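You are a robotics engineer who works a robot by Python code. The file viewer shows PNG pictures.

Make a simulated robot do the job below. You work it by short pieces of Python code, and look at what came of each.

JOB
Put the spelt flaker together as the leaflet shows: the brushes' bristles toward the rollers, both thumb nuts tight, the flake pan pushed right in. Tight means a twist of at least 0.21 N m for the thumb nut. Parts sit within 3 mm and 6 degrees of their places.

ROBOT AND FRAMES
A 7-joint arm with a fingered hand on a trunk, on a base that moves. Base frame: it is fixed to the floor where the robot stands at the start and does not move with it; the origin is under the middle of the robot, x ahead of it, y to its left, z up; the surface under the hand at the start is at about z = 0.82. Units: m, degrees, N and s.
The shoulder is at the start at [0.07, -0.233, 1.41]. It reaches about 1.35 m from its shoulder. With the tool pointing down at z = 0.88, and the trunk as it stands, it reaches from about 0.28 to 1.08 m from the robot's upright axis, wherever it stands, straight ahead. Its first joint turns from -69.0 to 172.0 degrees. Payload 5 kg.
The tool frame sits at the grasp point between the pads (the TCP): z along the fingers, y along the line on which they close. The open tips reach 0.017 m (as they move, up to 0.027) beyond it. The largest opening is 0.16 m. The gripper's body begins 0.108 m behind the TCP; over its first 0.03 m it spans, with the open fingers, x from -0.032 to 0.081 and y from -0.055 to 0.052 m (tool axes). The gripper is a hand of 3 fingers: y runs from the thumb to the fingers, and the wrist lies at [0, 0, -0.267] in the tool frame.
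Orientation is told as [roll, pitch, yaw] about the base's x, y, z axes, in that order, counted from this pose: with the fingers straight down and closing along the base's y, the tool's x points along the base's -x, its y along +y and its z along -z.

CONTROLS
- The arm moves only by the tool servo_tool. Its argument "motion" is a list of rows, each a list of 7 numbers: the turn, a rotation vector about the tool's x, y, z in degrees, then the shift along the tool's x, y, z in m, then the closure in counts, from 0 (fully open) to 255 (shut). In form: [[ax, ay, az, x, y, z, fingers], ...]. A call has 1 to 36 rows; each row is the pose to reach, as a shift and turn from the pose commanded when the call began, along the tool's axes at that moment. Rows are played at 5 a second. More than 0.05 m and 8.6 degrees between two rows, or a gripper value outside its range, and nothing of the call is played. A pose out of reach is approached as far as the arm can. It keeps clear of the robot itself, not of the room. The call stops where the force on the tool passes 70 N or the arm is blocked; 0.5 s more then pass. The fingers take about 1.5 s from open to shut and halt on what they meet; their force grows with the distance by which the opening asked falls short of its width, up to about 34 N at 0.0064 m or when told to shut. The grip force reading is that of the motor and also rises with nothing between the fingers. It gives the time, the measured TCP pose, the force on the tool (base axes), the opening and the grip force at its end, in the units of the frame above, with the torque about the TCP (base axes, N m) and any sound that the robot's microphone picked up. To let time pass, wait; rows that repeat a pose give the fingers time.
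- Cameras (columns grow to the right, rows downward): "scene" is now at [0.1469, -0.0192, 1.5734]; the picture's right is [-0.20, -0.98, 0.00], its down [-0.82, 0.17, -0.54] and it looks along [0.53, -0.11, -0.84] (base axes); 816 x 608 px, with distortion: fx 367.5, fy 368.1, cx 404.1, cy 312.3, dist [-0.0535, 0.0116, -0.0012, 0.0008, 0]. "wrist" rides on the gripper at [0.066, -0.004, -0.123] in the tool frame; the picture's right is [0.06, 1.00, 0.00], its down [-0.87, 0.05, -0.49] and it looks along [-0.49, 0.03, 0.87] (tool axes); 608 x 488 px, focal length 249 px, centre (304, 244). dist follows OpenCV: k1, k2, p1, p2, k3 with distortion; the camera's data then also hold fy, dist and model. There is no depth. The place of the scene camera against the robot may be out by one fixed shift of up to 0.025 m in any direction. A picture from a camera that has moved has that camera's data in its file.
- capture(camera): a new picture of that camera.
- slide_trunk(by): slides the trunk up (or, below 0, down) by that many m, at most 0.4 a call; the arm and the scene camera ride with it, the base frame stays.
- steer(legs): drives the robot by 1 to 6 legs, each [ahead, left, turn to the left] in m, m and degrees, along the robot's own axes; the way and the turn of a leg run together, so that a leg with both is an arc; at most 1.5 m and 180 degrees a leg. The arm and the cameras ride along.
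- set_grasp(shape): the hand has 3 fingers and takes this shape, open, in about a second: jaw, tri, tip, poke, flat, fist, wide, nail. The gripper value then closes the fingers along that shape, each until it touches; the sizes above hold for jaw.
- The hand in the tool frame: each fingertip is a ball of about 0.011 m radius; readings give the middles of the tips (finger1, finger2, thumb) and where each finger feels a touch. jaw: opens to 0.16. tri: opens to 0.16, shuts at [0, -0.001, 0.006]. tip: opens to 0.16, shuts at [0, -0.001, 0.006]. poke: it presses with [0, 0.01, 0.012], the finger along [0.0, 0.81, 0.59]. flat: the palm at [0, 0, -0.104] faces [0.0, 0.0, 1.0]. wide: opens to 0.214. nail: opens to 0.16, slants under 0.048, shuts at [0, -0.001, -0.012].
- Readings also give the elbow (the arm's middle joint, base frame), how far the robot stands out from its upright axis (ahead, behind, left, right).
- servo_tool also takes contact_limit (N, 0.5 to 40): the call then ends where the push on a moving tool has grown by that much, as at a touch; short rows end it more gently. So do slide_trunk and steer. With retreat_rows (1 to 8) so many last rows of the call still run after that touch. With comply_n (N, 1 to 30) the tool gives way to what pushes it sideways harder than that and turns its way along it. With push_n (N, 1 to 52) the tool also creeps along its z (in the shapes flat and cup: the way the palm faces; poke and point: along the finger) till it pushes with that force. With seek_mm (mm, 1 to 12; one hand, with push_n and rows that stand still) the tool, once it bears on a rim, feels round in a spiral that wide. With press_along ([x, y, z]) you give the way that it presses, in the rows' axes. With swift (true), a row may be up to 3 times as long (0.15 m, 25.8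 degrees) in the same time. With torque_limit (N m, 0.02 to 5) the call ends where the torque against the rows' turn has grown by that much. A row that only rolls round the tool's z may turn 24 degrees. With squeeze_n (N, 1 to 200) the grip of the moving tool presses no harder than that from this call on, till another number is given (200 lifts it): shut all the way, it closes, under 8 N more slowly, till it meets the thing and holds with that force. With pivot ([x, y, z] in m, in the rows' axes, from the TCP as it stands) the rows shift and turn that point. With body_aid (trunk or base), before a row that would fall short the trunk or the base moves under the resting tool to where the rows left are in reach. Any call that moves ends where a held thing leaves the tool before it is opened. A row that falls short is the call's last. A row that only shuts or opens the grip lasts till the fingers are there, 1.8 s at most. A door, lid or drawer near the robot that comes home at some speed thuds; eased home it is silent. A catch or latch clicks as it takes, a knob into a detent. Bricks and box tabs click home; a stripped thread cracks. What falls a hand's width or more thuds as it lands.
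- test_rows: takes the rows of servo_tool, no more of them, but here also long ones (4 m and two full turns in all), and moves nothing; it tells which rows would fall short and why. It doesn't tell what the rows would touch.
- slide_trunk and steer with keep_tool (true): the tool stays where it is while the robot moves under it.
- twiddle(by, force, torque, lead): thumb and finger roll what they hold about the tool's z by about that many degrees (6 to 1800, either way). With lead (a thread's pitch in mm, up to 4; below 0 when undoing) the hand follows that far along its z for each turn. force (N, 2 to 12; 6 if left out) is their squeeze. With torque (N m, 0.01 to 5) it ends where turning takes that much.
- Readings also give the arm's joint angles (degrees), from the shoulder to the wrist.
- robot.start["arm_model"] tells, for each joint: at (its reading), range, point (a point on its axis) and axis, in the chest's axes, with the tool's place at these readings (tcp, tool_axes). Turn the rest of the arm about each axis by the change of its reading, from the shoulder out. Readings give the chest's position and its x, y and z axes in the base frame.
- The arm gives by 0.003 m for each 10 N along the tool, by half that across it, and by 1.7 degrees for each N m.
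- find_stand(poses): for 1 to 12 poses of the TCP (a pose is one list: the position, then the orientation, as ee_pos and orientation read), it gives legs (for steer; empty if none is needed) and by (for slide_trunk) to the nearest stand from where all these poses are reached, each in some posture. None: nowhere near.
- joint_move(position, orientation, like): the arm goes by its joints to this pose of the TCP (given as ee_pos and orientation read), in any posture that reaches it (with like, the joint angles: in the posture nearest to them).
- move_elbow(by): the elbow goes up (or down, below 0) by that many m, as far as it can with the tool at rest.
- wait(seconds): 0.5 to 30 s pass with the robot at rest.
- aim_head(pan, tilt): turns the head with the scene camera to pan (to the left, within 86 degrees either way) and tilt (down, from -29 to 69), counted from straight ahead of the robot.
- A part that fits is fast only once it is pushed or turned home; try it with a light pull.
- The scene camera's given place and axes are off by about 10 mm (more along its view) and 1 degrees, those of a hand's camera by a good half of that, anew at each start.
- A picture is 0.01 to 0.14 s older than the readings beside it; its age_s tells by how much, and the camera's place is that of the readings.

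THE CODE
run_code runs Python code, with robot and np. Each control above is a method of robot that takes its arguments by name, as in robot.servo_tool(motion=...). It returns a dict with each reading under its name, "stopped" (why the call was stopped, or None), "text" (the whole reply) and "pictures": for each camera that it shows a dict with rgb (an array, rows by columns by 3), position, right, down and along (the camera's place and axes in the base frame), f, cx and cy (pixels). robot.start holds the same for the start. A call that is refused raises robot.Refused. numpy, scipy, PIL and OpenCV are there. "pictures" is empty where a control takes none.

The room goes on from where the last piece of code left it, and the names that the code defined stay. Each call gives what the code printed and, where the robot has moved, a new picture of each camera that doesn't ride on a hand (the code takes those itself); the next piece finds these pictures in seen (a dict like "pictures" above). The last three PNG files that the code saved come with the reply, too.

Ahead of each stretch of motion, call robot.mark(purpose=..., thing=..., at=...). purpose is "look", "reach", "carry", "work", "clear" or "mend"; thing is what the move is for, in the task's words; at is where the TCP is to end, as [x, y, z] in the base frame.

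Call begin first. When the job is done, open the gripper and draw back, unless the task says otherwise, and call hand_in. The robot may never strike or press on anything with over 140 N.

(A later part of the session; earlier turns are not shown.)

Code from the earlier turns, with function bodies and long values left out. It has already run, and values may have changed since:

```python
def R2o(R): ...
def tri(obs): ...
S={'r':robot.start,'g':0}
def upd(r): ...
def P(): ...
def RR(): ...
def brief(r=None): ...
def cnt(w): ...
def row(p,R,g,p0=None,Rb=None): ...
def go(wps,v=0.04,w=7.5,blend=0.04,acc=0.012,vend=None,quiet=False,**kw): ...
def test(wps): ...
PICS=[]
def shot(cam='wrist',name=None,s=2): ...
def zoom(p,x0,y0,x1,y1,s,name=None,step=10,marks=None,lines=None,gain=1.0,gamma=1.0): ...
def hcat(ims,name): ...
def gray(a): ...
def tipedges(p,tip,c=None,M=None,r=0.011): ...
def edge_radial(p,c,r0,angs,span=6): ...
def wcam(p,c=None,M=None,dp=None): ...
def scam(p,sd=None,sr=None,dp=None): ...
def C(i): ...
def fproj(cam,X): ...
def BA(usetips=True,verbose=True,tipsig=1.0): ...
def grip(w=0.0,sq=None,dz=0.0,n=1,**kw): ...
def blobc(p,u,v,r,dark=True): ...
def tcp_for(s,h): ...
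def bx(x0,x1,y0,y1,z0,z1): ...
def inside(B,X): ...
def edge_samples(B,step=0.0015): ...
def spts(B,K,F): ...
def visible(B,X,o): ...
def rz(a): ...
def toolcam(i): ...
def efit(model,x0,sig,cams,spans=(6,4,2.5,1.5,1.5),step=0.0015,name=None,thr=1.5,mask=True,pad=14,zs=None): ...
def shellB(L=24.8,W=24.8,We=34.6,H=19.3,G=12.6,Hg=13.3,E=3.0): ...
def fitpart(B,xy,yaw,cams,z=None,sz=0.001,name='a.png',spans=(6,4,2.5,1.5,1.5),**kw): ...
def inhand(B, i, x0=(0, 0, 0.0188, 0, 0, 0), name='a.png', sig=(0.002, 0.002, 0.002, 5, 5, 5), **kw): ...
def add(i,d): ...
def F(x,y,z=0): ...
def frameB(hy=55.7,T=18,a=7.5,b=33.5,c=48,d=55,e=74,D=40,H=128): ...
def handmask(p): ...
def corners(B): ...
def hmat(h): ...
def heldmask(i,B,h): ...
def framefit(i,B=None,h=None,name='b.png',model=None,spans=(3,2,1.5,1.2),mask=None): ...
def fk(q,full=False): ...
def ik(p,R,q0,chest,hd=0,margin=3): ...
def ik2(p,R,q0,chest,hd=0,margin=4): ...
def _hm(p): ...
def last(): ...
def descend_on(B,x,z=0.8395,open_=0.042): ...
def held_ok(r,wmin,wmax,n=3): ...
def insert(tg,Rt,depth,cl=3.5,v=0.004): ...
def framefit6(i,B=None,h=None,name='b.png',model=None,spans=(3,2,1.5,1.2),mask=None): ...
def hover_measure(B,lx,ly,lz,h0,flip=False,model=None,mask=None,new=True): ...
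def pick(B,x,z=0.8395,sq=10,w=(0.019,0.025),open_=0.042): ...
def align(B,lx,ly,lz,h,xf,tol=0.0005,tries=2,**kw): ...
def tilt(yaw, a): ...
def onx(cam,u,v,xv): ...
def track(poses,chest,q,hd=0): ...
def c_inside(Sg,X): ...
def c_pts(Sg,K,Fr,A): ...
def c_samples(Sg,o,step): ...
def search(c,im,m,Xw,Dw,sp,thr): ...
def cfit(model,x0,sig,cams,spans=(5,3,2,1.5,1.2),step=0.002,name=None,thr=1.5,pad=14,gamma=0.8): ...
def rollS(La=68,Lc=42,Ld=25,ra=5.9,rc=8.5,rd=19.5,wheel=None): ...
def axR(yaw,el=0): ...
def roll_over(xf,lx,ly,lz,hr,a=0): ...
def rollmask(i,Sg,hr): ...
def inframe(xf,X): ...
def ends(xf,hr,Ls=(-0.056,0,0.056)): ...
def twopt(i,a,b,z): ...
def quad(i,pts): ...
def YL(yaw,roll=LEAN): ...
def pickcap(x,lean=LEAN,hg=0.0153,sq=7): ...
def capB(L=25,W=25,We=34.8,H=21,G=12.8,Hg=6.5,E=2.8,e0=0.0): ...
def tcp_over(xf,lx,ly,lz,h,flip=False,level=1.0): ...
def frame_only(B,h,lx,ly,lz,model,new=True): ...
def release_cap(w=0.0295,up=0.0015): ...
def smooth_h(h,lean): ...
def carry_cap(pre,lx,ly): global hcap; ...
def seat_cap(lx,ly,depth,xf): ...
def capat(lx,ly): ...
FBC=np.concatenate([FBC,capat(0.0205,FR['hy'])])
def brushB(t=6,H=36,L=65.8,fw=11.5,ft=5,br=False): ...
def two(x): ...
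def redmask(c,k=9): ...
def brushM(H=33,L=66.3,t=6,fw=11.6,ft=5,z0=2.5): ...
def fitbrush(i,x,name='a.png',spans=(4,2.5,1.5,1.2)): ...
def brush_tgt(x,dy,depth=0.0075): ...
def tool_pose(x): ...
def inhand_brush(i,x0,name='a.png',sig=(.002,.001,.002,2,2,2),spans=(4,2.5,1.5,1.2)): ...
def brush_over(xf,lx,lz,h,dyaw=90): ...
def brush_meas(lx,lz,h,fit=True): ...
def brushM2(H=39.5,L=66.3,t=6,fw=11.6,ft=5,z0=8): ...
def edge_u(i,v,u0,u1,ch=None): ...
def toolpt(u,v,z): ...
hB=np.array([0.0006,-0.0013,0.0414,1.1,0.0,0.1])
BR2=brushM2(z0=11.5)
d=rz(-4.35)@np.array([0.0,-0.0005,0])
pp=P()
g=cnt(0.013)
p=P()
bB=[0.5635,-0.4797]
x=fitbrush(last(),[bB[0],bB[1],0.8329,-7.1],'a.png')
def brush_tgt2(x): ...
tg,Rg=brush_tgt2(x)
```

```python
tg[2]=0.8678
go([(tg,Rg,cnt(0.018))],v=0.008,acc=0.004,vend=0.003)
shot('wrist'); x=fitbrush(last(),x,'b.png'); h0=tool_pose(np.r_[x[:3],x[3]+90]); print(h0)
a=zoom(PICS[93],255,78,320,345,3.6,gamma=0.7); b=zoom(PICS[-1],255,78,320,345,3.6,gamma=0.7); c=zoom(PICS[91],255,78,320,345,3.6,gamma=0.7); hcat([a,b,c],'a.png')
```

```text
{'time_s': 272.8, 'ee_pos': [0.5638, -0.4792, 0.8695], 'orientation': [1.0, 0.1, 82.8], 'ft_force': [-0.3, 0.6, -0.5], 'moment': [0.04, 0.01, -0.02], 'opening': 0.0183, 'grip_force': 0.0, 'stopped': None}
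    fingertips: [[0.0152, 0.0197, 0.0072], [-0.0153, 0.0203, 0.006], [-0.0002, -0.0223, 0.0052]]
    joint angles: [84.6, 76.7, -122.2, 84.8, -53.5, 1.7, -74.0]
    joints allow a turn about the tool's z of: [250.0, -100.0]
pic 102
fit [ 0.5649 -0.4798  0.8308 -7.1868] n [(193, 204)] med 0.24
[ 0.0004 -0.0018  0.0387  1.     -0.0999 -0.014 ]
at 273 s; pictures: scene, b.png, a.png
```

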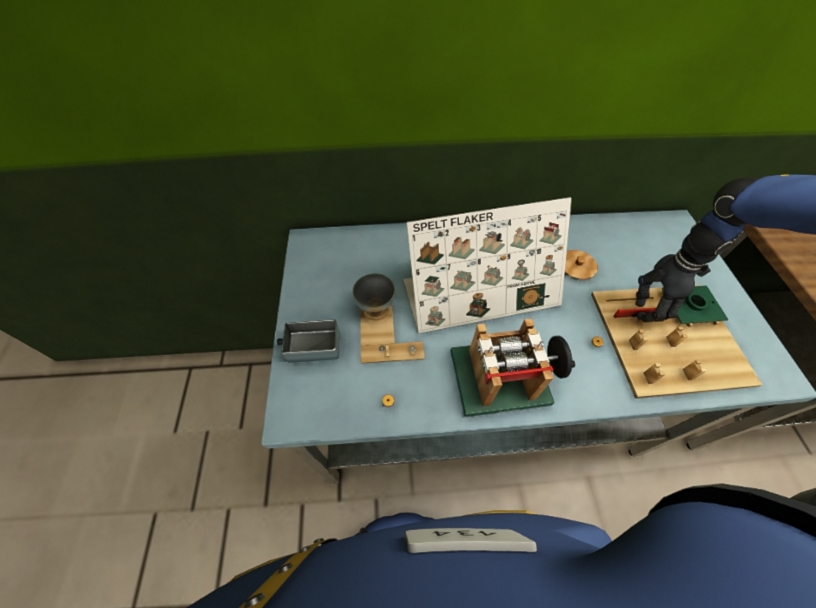

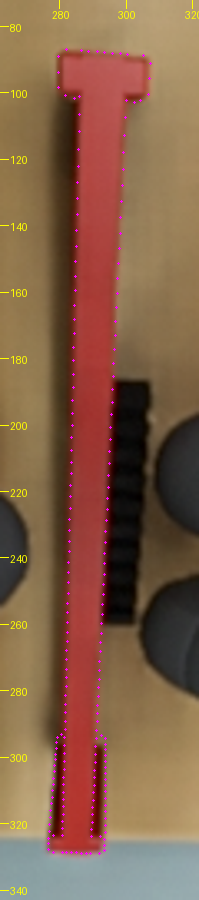

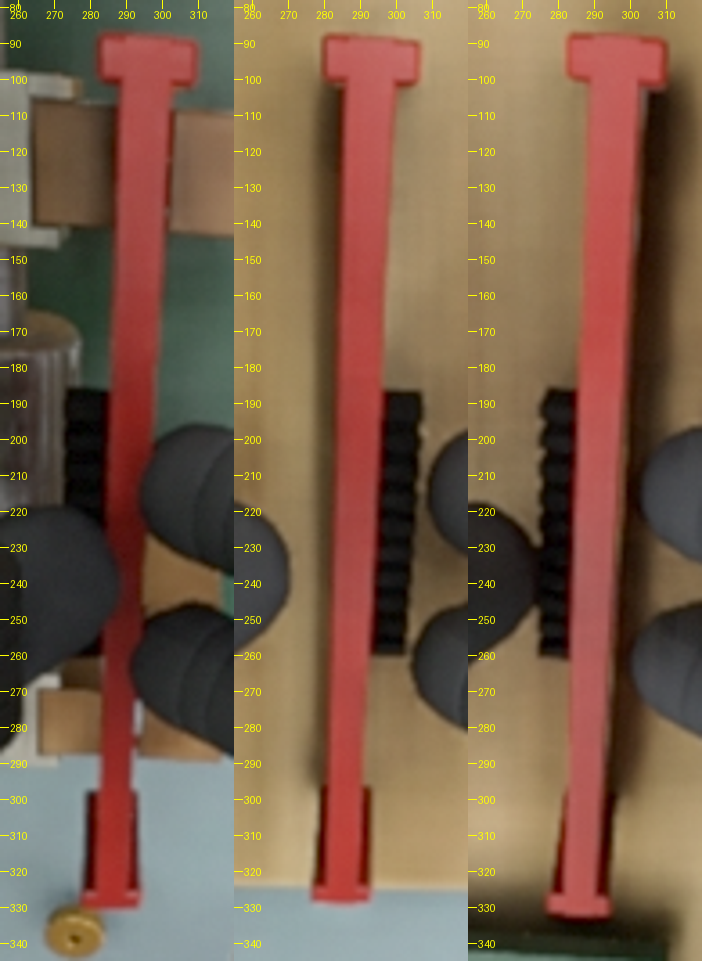

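```python
go([(P()+RR()@np.array([0,-0.0006,0.0011]),RR(),None)],v=0.002,acc=0.002,quiet=True)
r=grip(0,10,n=2); print(held_ok(r,0.001,0.008))
shot('wrist'); hb=inhand_brush(last(),[0.0004,-0.001,0.043,1,0,0],sig=(.002,.002,.002,3,0.3,2),spans=(4,2,1.2),name='b.png')
a=zoom(PICS[93],255,78,320,345,3.6,gamma=0.7); b=zoom(PICS[-1],255,78,320,345,3.6,gamma=0.7); hcat([a,b],'a.png')
```

```text
{'time_s': 274.9, 'ee_pos': [0.5631, -0.4807, 0.8697], 'orientation': [1.3, 0.1, 83.0], 'ft_force': [-1.9, 0.4, 0.3], 'moment': [-0.04, 0.07, -0.03], 'opening': 0.0024, 'grip_force': 10.1, 'stopped': None}
    mean force: [-0.69, 0.31, 0.1]
    fingertips: [[0.015, 0.0127, 0.0072], [-0.0145, 0.0121, 0.0057], [-0.0006, -0.0113, 0.0033]]
    touch: [[0.016, 0.008, 0.0141], [-0.0146, 0.0074, 0.0139], [0.0004, -0.0034, 0.0046]]
    joint angles: [84.4, 76.5, -122.2, 84.5, -53.6, 1.9, -74.1]
    joints allow a turn about the tool's z of: [250.0, -100.0]
True
pic 103
fit [-0.0003 -0.0019  0.0422  2.013  -0.0553  0.0002] n [(176, 190)] med 0.25
at 275 s; pictures: scene, b.png, a.png
```

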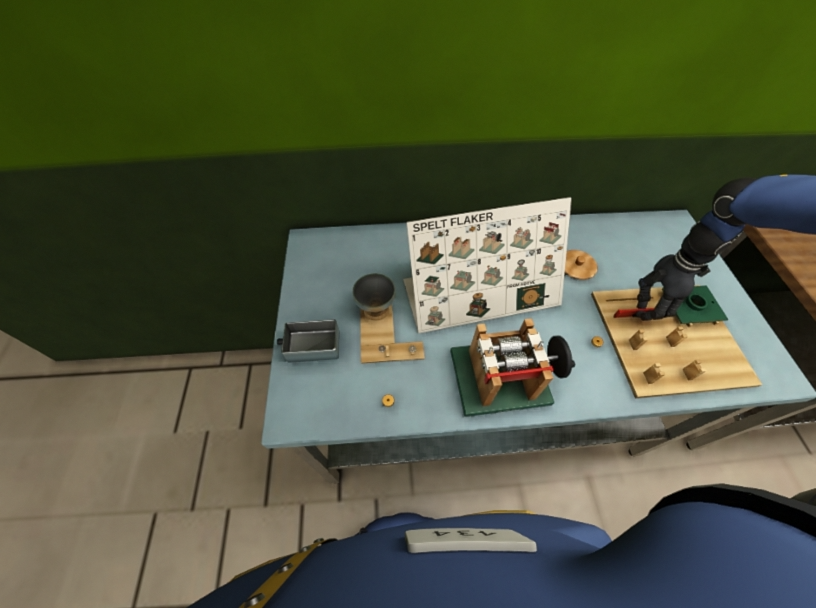

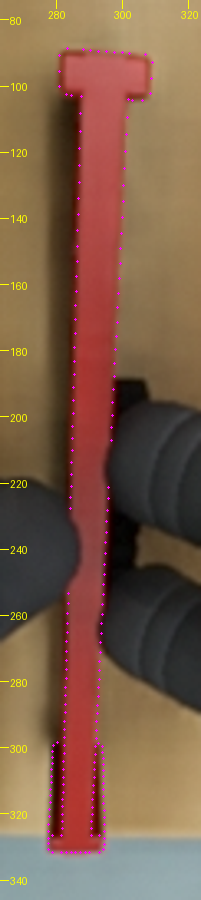

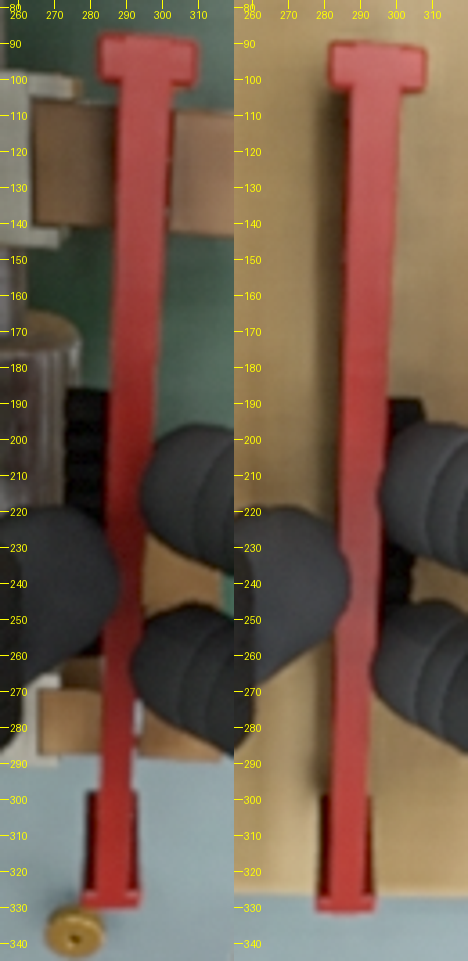

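```python
robot.mark(purpose="carry",thing="brush",at=[0.524,-0.042,0.983])
go([(P()+[0,0,0.016],RR(),None)],v=0.006,acc=0.003)
shot('wrist'); hb2=inhand_brush(last(),hb,sig=(.002,.002,.002,4,0.3,2),spans=(4,2,1.2),name='b.png')
a=zoom(PICS[103],255,78,320,345,3.6,gamma=0.7); b=zoom(PICS[-1],255,78,320,345,3.6,gamma=0.7)
c=zoom(PICS[103],265,290,305,340,12,gamma=0.7,step=5); d=zoom(PICS[-1],265,290,305,340,12,gamma=0.7,step=5)
hcat([a,b,c,d],'a.png')
```

```text
{'time_s': 276.1, 'ee_pos': [0.5652, -0.4791, 0.8856], 'orientation': [1.0, 0.1, 83.0], 'ft_force': [0.0, -0.5, -0.1], 'moment': [-0.01, 0.01, 0.0], 'opening': 0.0025, 'grip_force': 9.8, 'stopped': None}
    fingertips: [[0.015, 0.0127, 0.0072], [-0.0145, 0.0121, 0.0057], [-0.0006, -0.0113, 0.0033]]
    touch: [[0.0145, 0.0044, 0.0082], [-0.0164, 0.0051, 0.0072], [0.0004, -0.0036, 0.0048]]
    joint angles: [85.7, 77.5, -121.3, 85.7, -55.4, 1.4, -74.3]
    joints allow a turn about the tool's z of: [250.0, -100.0]
pic 104
fit [-0.0004 -0.0046  0.0418  6.248  -0.1196 -0.4713] n [(233, 259)] med 0.23
at 276 s; pictures: scene, b.png, a.png
```

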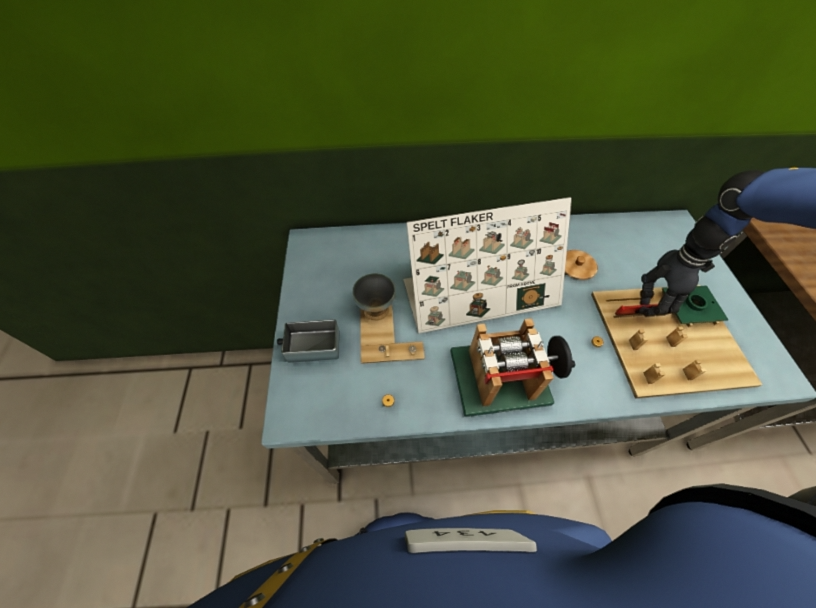

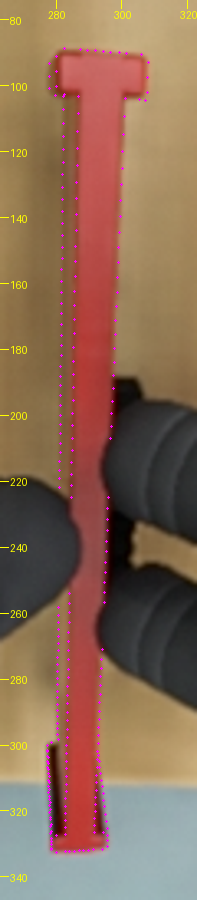

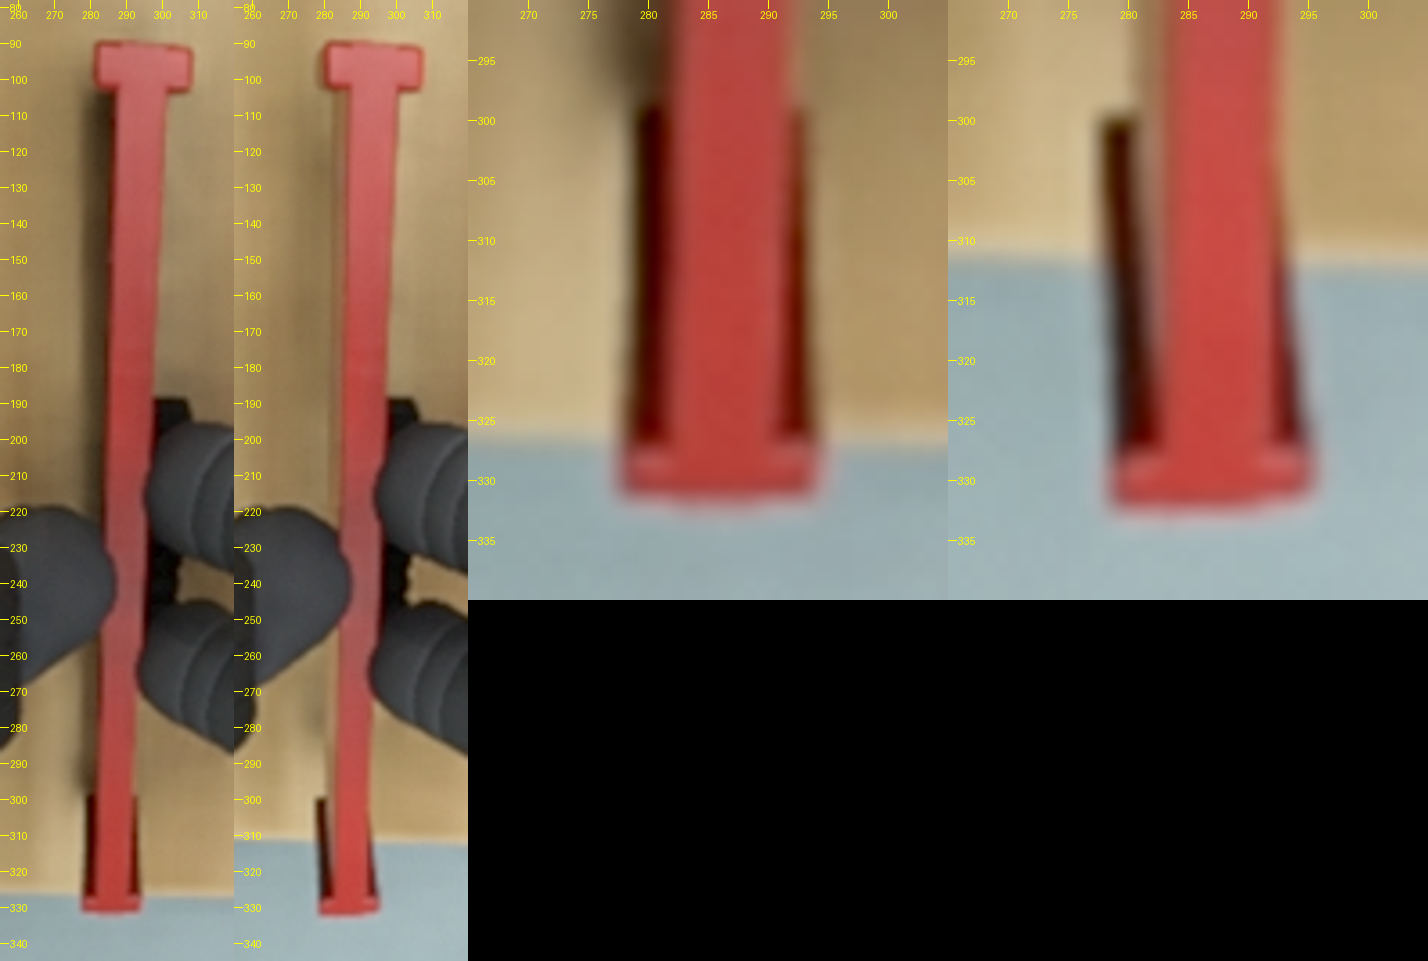

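```python
FBC=np.concatenate([FBC,BR2+np.array([-0.05175,0,-0.040])])
hB=hb2.copy(); hB[4]=0
FN2=np.array([0.4733,-0.0375,0.9703,-4.35])
tg,Rt=brush_over(FN2,0.05175,0.006,hB); print(tg,R2o(Rt))
p=P()
go([([p[0],p[1],0.97],None,None),([0.55,-0.3,1.065],Rt,None),([tg[0],tg[1],1.065],Rt,None),(tg,Rt,None)],v=0.035,acc=0.006,vend=0.004,blend=0.04)
shot('wrist','w.png'); xf,h2,tg,Rt=brush_meas(0.05175,0.002,hB)
```

```text
[ 0.5249 -0.0418  1.0183] [ 6.2479  0.0257 85.1796]
{'time_s': 281.3, 'ee_pos': [0.5235, -0.0434, 1.0169], 'orientation': [6.1, -0.1, 84.9], 'ft_force': [-0.4, 0.0, -0.4], 'moment': [0.0, -0.02, 0.0], 'opening': 0.0019, 'grip_force': 9.9, 'stopped': None}
    fingertips: [[0.0154, 0.0105, 0.0063], [-0.0145, 0.0121, 0.0057], [0.0005, -0.0119, 0.0051]]
    touch: [[0.014, 0.0046, 0.0082], [-0.0156, 0.0038, 0.0058], [-0.0003, -0.0031, 0.0062]]
    joint angles: [94.7, 58.4, -118.7, 125.7, -70.4, -6.6, -20.4]
    joints allow a turn about the tool's z of: [190.0, -150.0]
pic 105
fit [-0.0004 -0.005   0.0417  6.5512  0.0775 -0.5885] n [(201, 250)] med 0.26
fit [ 0.474  -0.0384  0.9716 -4.656   0.1784  0.0627] n [(287, 408)] med 0.32
end [ 50.3677 -56.317    3.4954]
end [50.0803 55.4824  3.2588]
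offset [ 1.8857  0.3086 -1.3745] [ 6.5515 -0.0437 84.7523] [6.1, -0.1, 84.9]
at 281 s; pictures: scene, w.png, b.png, a.png
```

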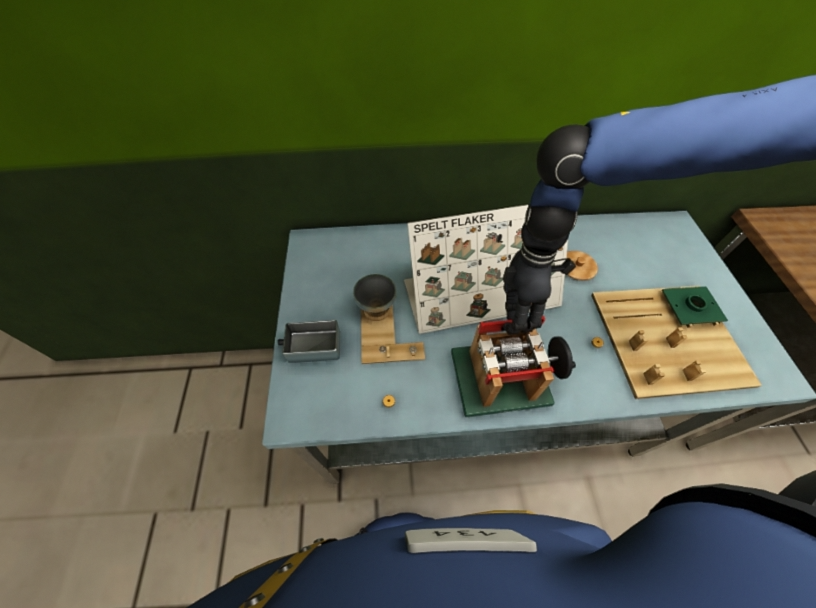

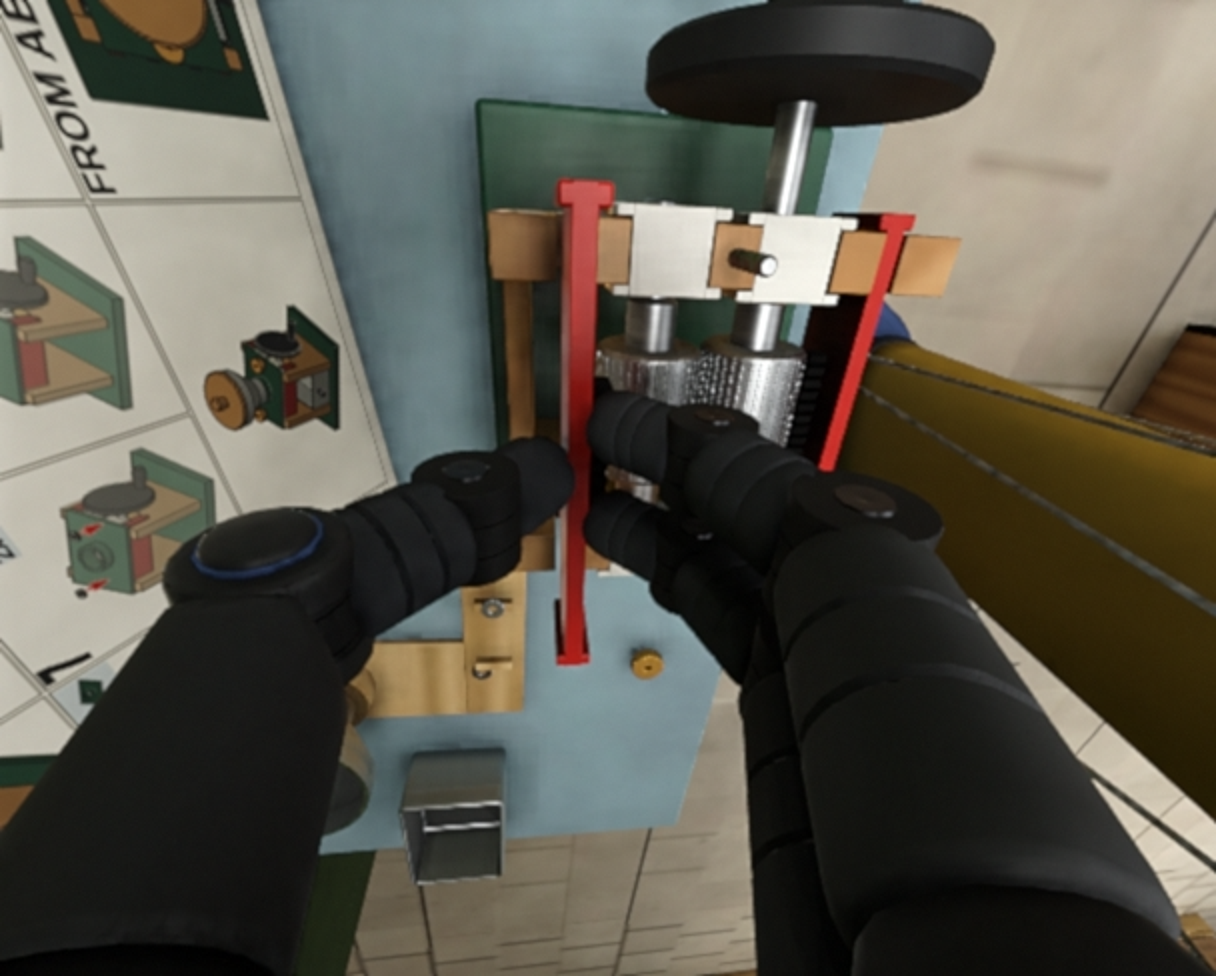

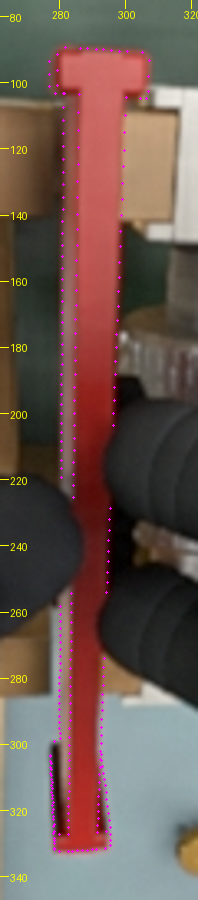

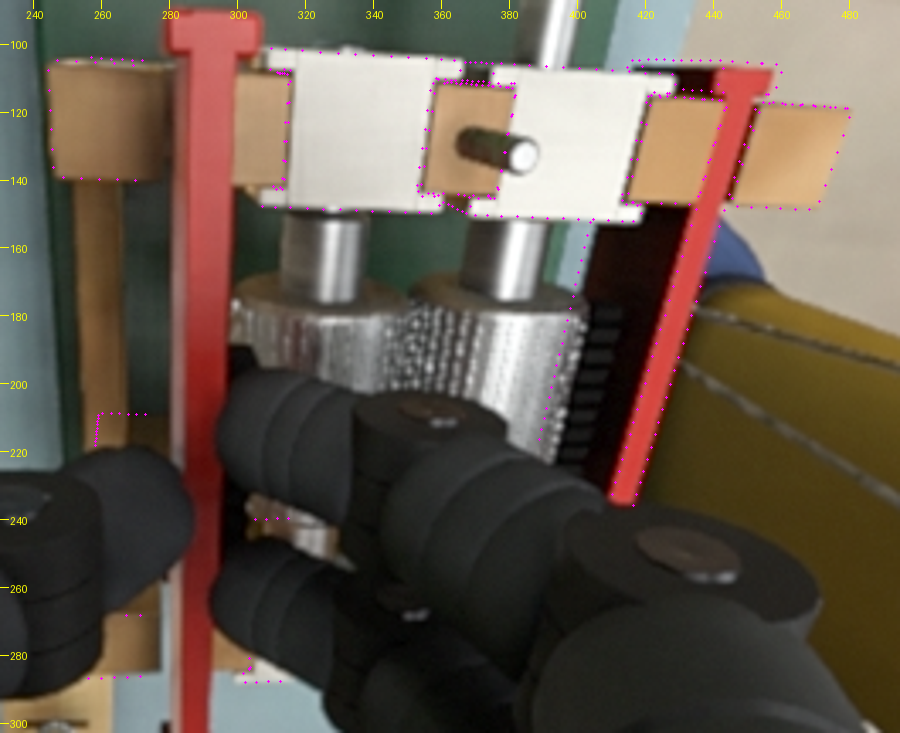

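```python
hB=h2.copy(); hB[4]=0
tg,Rt=brush_over(xf,0.0517,0.002,hB)
go([(tg,Rt,None)],v=0.002,w=1.5,acc=0.002,quiet=True)
shot('wrist'); xf,h2,tg,Rt=brush_meas(0.05175,0.002,hB)
a=zoom(PICS[-1],255,255,325,340,10,gamma=0.7,step=5); b=zoom(PICS[-1],252,80,322,165,10,gamma=0.7,step=5); hcat([a,b],'c.png'); brief()
```

```text
pic 106
fit [-0.0005 -0.0051  0.0418  6.6757  0.057  -0.562 ] n [(206, 246)] med 0.24
fit [ 0.4747 -0.0378  0.9718 -4.7201 -0.2531 -1.3755] n [(330, 449)] med 0.36
end [ 52.0481 -55.5791   0.3392]
end [51.4817 56.2189 -0.0079]
offset [-0.1261 -0.5441  1.8319] [ 6.6758 -0.0242 84.7159] [6.7, 0.3, 85.0]
{'time_s': 281.9, 'ee_pos': [0.5261, -0.042, 1.0153], 'orientation': [6.7, 0.3, 85.0], 'ft_force': [-0.4, 0.2, -1.0], 'moment': [0.0, -0.02, -0.01], 'opening': 0.0019, 'grip_force': 10.2, 'stopped': None}
    fingertips: [[0.0154, 0.0105, 0.0063], [-0.0145, 0.0121, 0.0057], [0.0005, -0.0119, 0.0051]]
    touch: [[0.014, 0.0037, 0.0078], [-0.0161, 0.0046, 0.0061], [0.0, -0.0027, 0.0058]]
    joint angles: [94.6, 57.8, -118.7, 125.1, -70.7, -6.0, -20.3]
    joints allow a turn about the tool's z of: [190.0, -150.0]
at 282 s; pictures: scene, b.png, a.png, c.png
```

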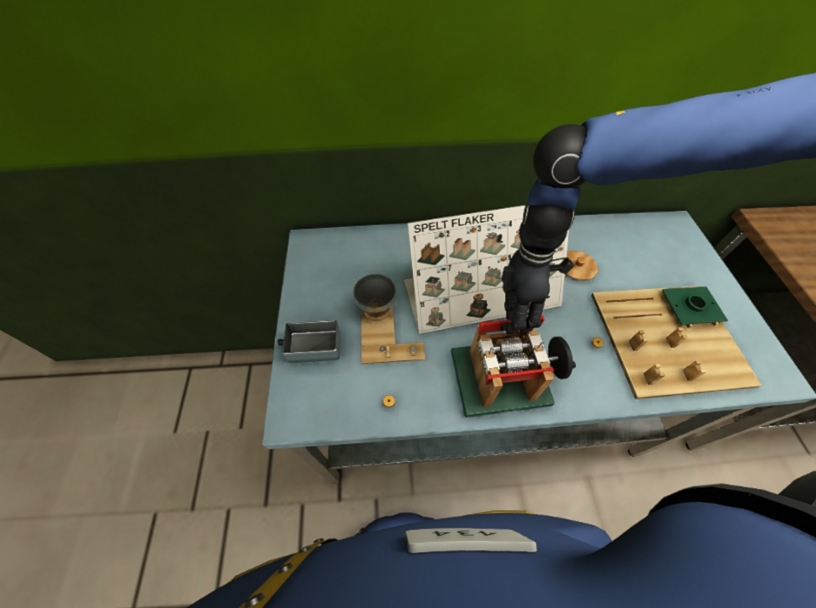

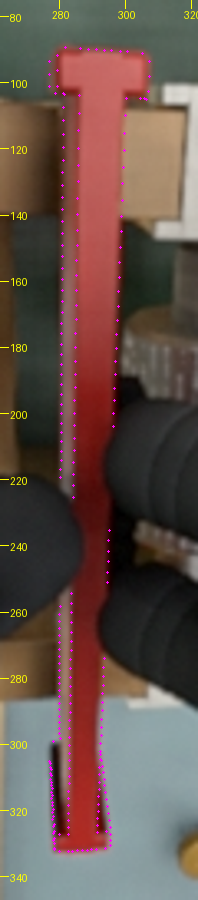

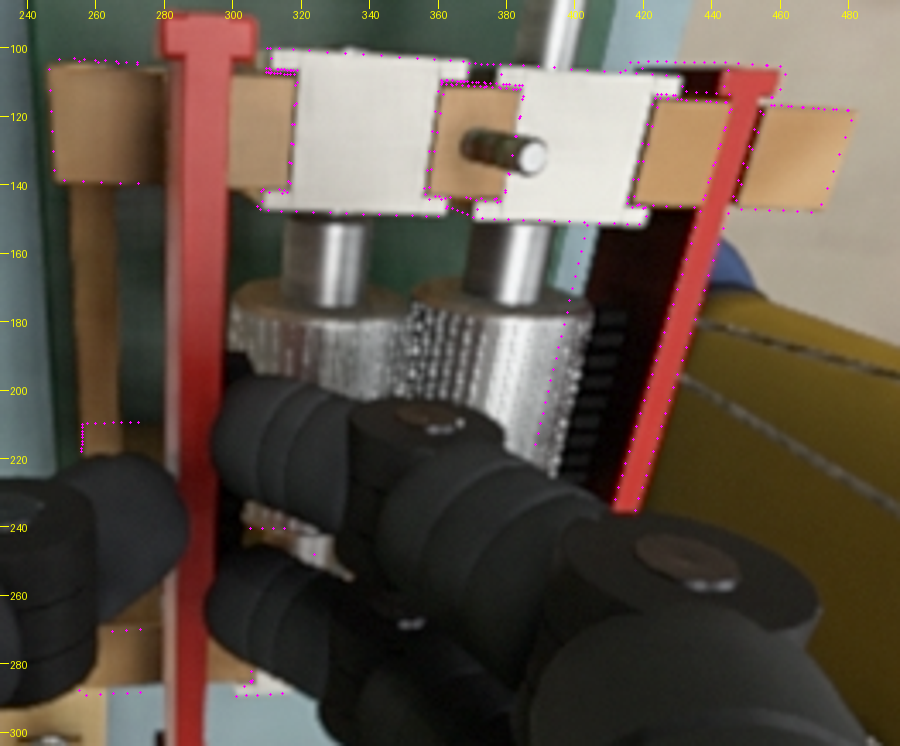

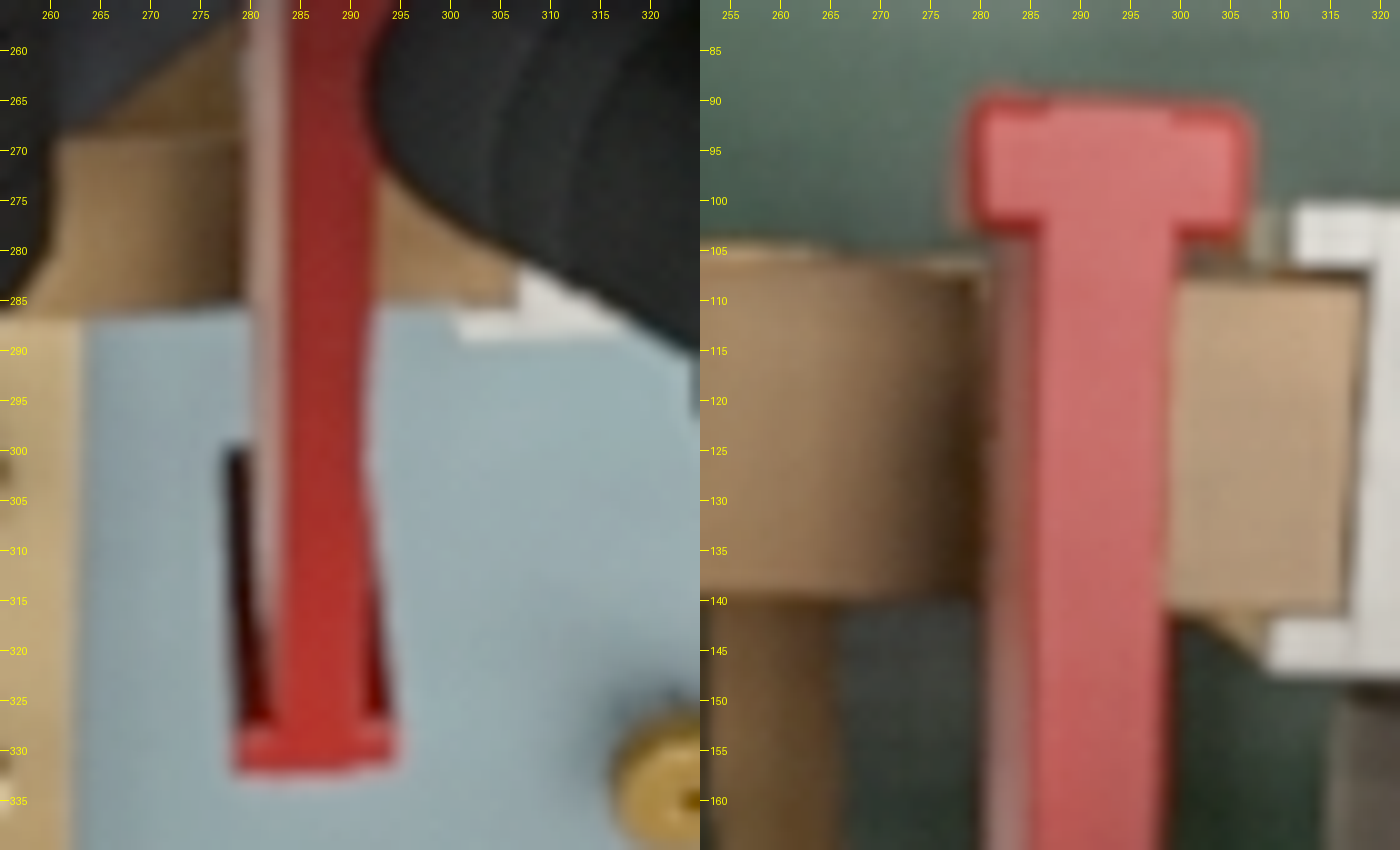

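```python
FBC=FBC[:-3]
pp=P()
r=go([(pp+[0.0001,-0.0002,-0.009],RR(),None)],v=0.0015,acc=0.001,contact_limit=2.5)
shot('wrist'); xf,h2,tg,Rt=brush_meas(0.05175,0.002,hB)
a=zoom(PICS[-1],255,255,325,340,10,gamma=0.7,step=5); b=zoom(PICS[-1],252,80,322,165,10,gamma=0.7,step=5); hcat([a,b],'c.png')
```

```text
{'time_s': 283.7, 'ee_pos': [0.5267, -0.0418, 1.007], 'orientation': [6.7, 0.3, 85.1], 'ft_force': [-0.1, -0.7, 0.1], 'moment': [0.06, 0.04, -0.03], 'opening': 0.0019, 'grip_force': 10.1, 'stopped': None}
    fingertips: [[0.0154, 0.0105, 0.0063], [-0.0145, 0.0121, 0.0057], [0.0005, -0.0119, 0.0051]]
    touch: [[0.0135, 0.0047, 0.0107], [-0.0167, 0.0046, 0.0091], [0.0, -0.0027, 0.005]]
    joint angles: [93.8, 57.5, -118.8, 124.4, -70.2, -6.5, -20.7]
    joints allow a turn about the tool's z of: [190.0, -150.0]
pic 107
fit [-0.0008 -0.0047  0.0425  6.0931 -0.4124 -0.6544] n [(203, 244)] med 0.28
fit [ 0.4745 -0.0376  0.9712 -4.5039  0.1094 -0.1623] n [(312, 393)] med 0.35
end [ 52.2133 -55.4358  -7.1233]
end [51.7643 56.3633 -7.0611]
offset [-0.7457 -0.3126  9.0929] [ 6.0907  0.4464 84.8648] [6.7, 0.3, 85.1]
at 284 s; pictures: scene, b.png, a.png, c.png
```

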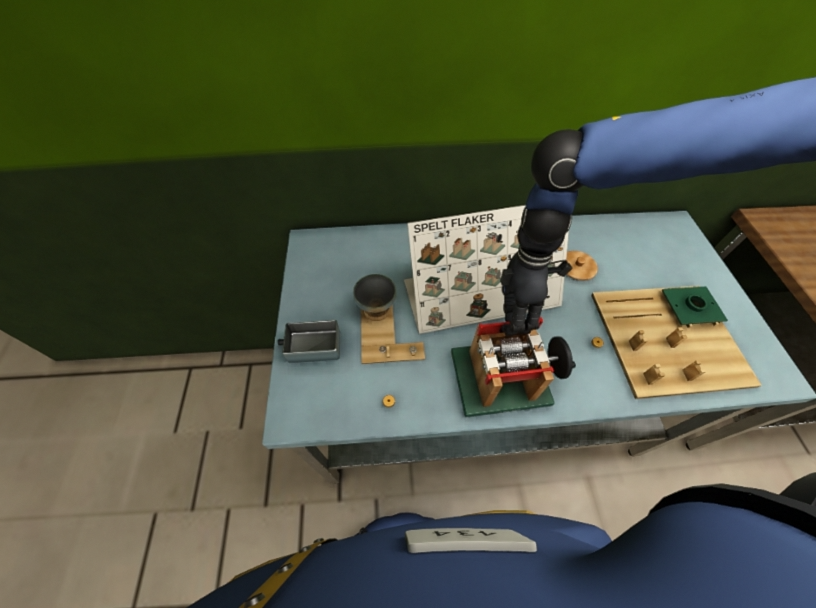

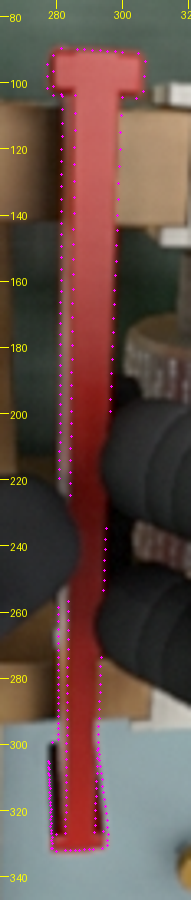

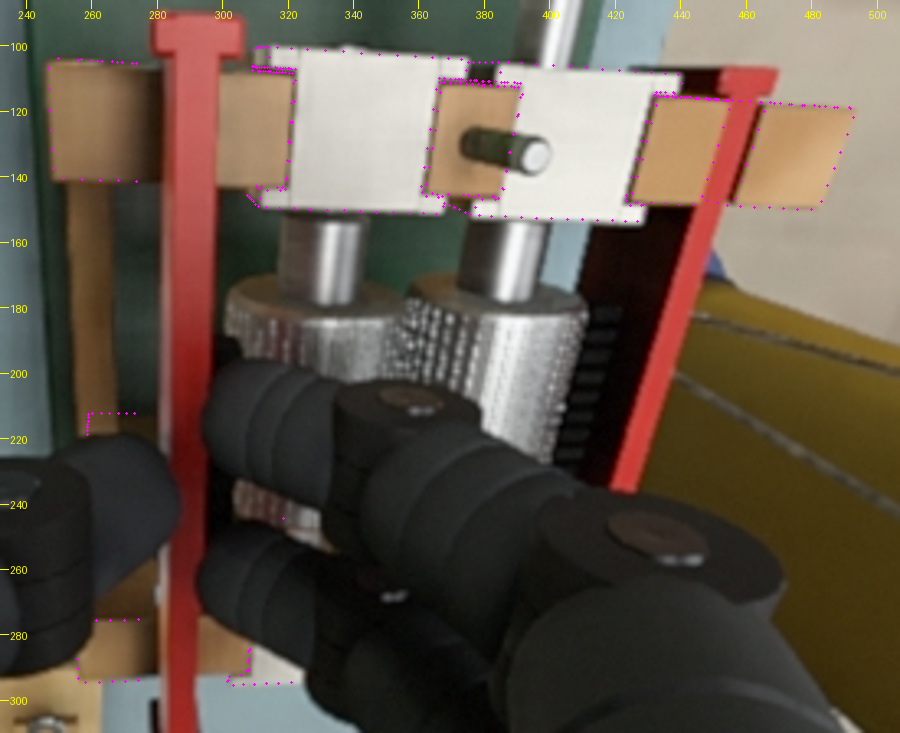

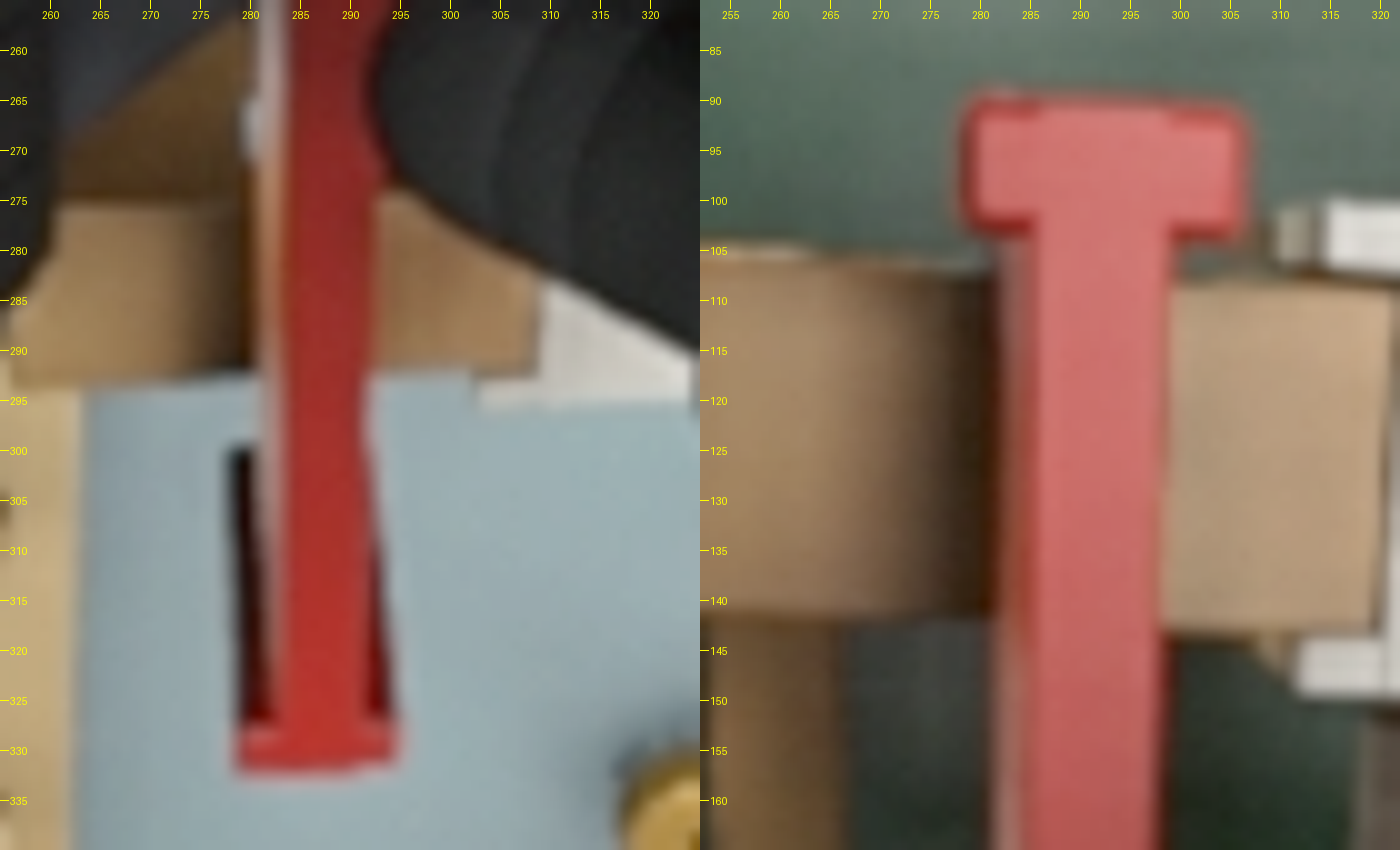

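```python
pp=P(); d=rz(-4.35)@np.array([-0.0005,0.0003,0])
r=go([(pp+d+[0,0,-0.002],RR(),None),(np.r_[(pp+d)[:2],0.9845],RR(),None)],v=0.003,acc=0.0015,blend=0.001,vend=0.0015,contact_limit=3)
shot('wrist'); zoom(PICS[-1],230,70,390,340,3.6,'c.png',gamma=0.75)
```

```text
{'time_s': 285.9, 'ee_pos': [0.5251, -0.043, 0.9835], 'orientation': [6.7, 0.3, 85.0], 'ft_force': [-2.0, -0.1, 0.5], 'moment': [0.02, 0.0, -0.01], 'opening': 0.0026, 'grip_force': 9.9, 'stopped': None}
    fingertips: [[0.015, 0.011, 0.0061], [-0.0145, 0.0121, 0.0057], [0.0005, -0.0119, 0.0051]]
    touch: [[0.014, 0.0037, 0.0067], [-0.0153, 0.0036, 0.0059], [0.0004, -0.0031, 0.0047]]
    joint angles: [92.5, 56.8, -120.1, 123.2, -68.3, -7.9, -21.5]
    joints allow a turn about the tool's z of: [190.0, -150.0]
pic 108
at 286 s; pictures: scene, c.png
```

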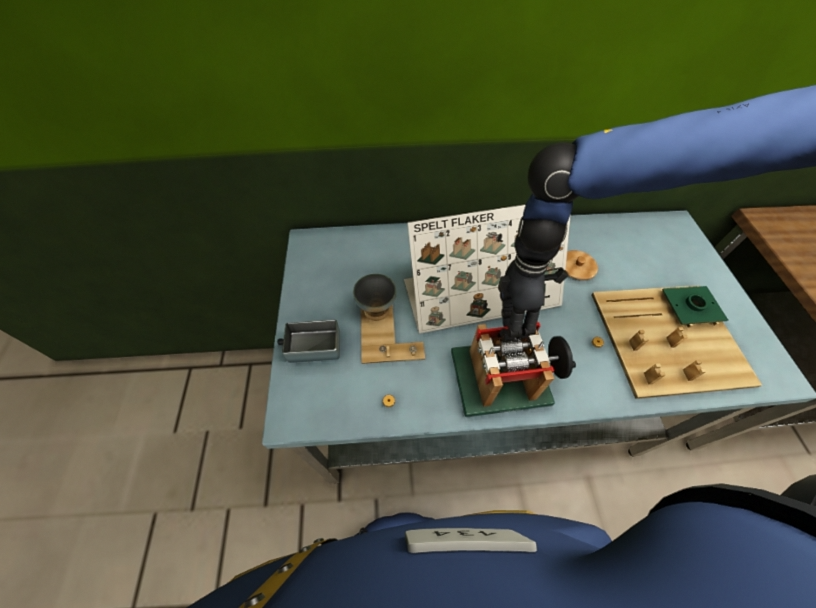

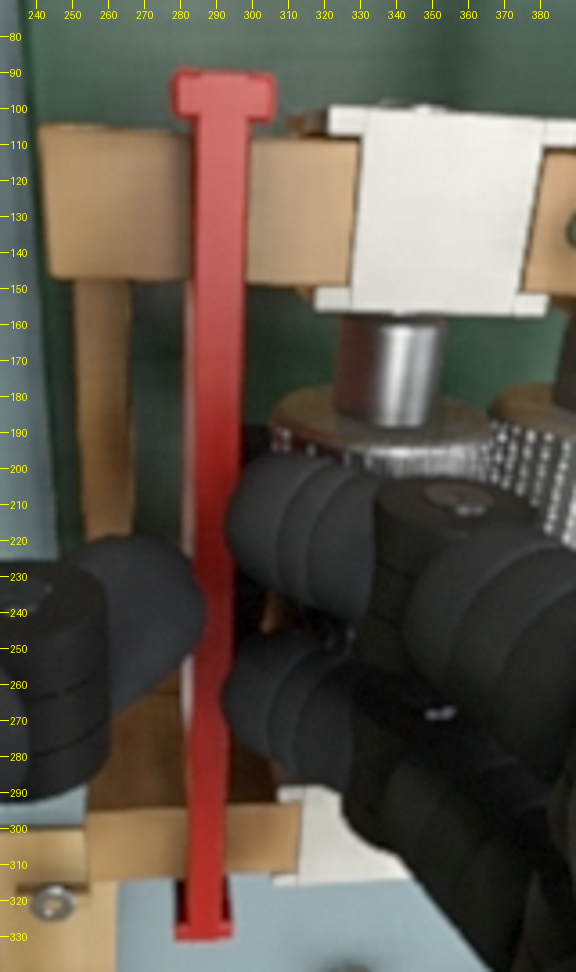

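```python
robot.mark(purpose="clear",thing="brush",at=[0.525,-0.043,1.05])
pp=P(); g=cnt(0.013)
r=upd(robot.servo_tool(motion=[row(pp+[0,0,0.001],RR(),g),row(pp+[0,0,0.003],RR(),g),row(pp+[0,0,0.003],RR(),g)])); S['g']=g; brief()
shot('wrist'); zoom(PICS[-1],230,70,390,340,3.6,'c.png',gamma=0.75)
a=zoom(PICS[88],170,295,330,410,5,gamma=0.7); b=zoom(PICS[89],165,325,330,445,5,gamma=0.7); hcat([a,b],'a.png')
a=zoom(PICS[101],125,0,400,60,5,gamma=0.7); a.save('b.png')
```

```text
{'time_s': 286.9, 'ee_pos': [0.5255, -0.0432, 0.9877], 'orientation': [6.6, 0.3, 85.0], 'ft_force': [-0.1, 0.3, 0.3], 'moment': [-0.01, -0.01, 0.02], 'opening': 0.0127, 'grip_force': 0.1, 'stopped': None}
    fingertips: [[0.0151, 0.0171, 0.0061], [-0.0151, 0.0163, 0.0058], [0.0001, -0.0175, 0.0048]]
    joint angles: [92.7, 57.0, -120.0, 123.5, -68.5, -7.8, -21.3]
    joints allow a turn about the tool's z of: [190.0, -150.0]
pic 109
at 287 s; pictures: scene, c.png, a.png, b.png
```

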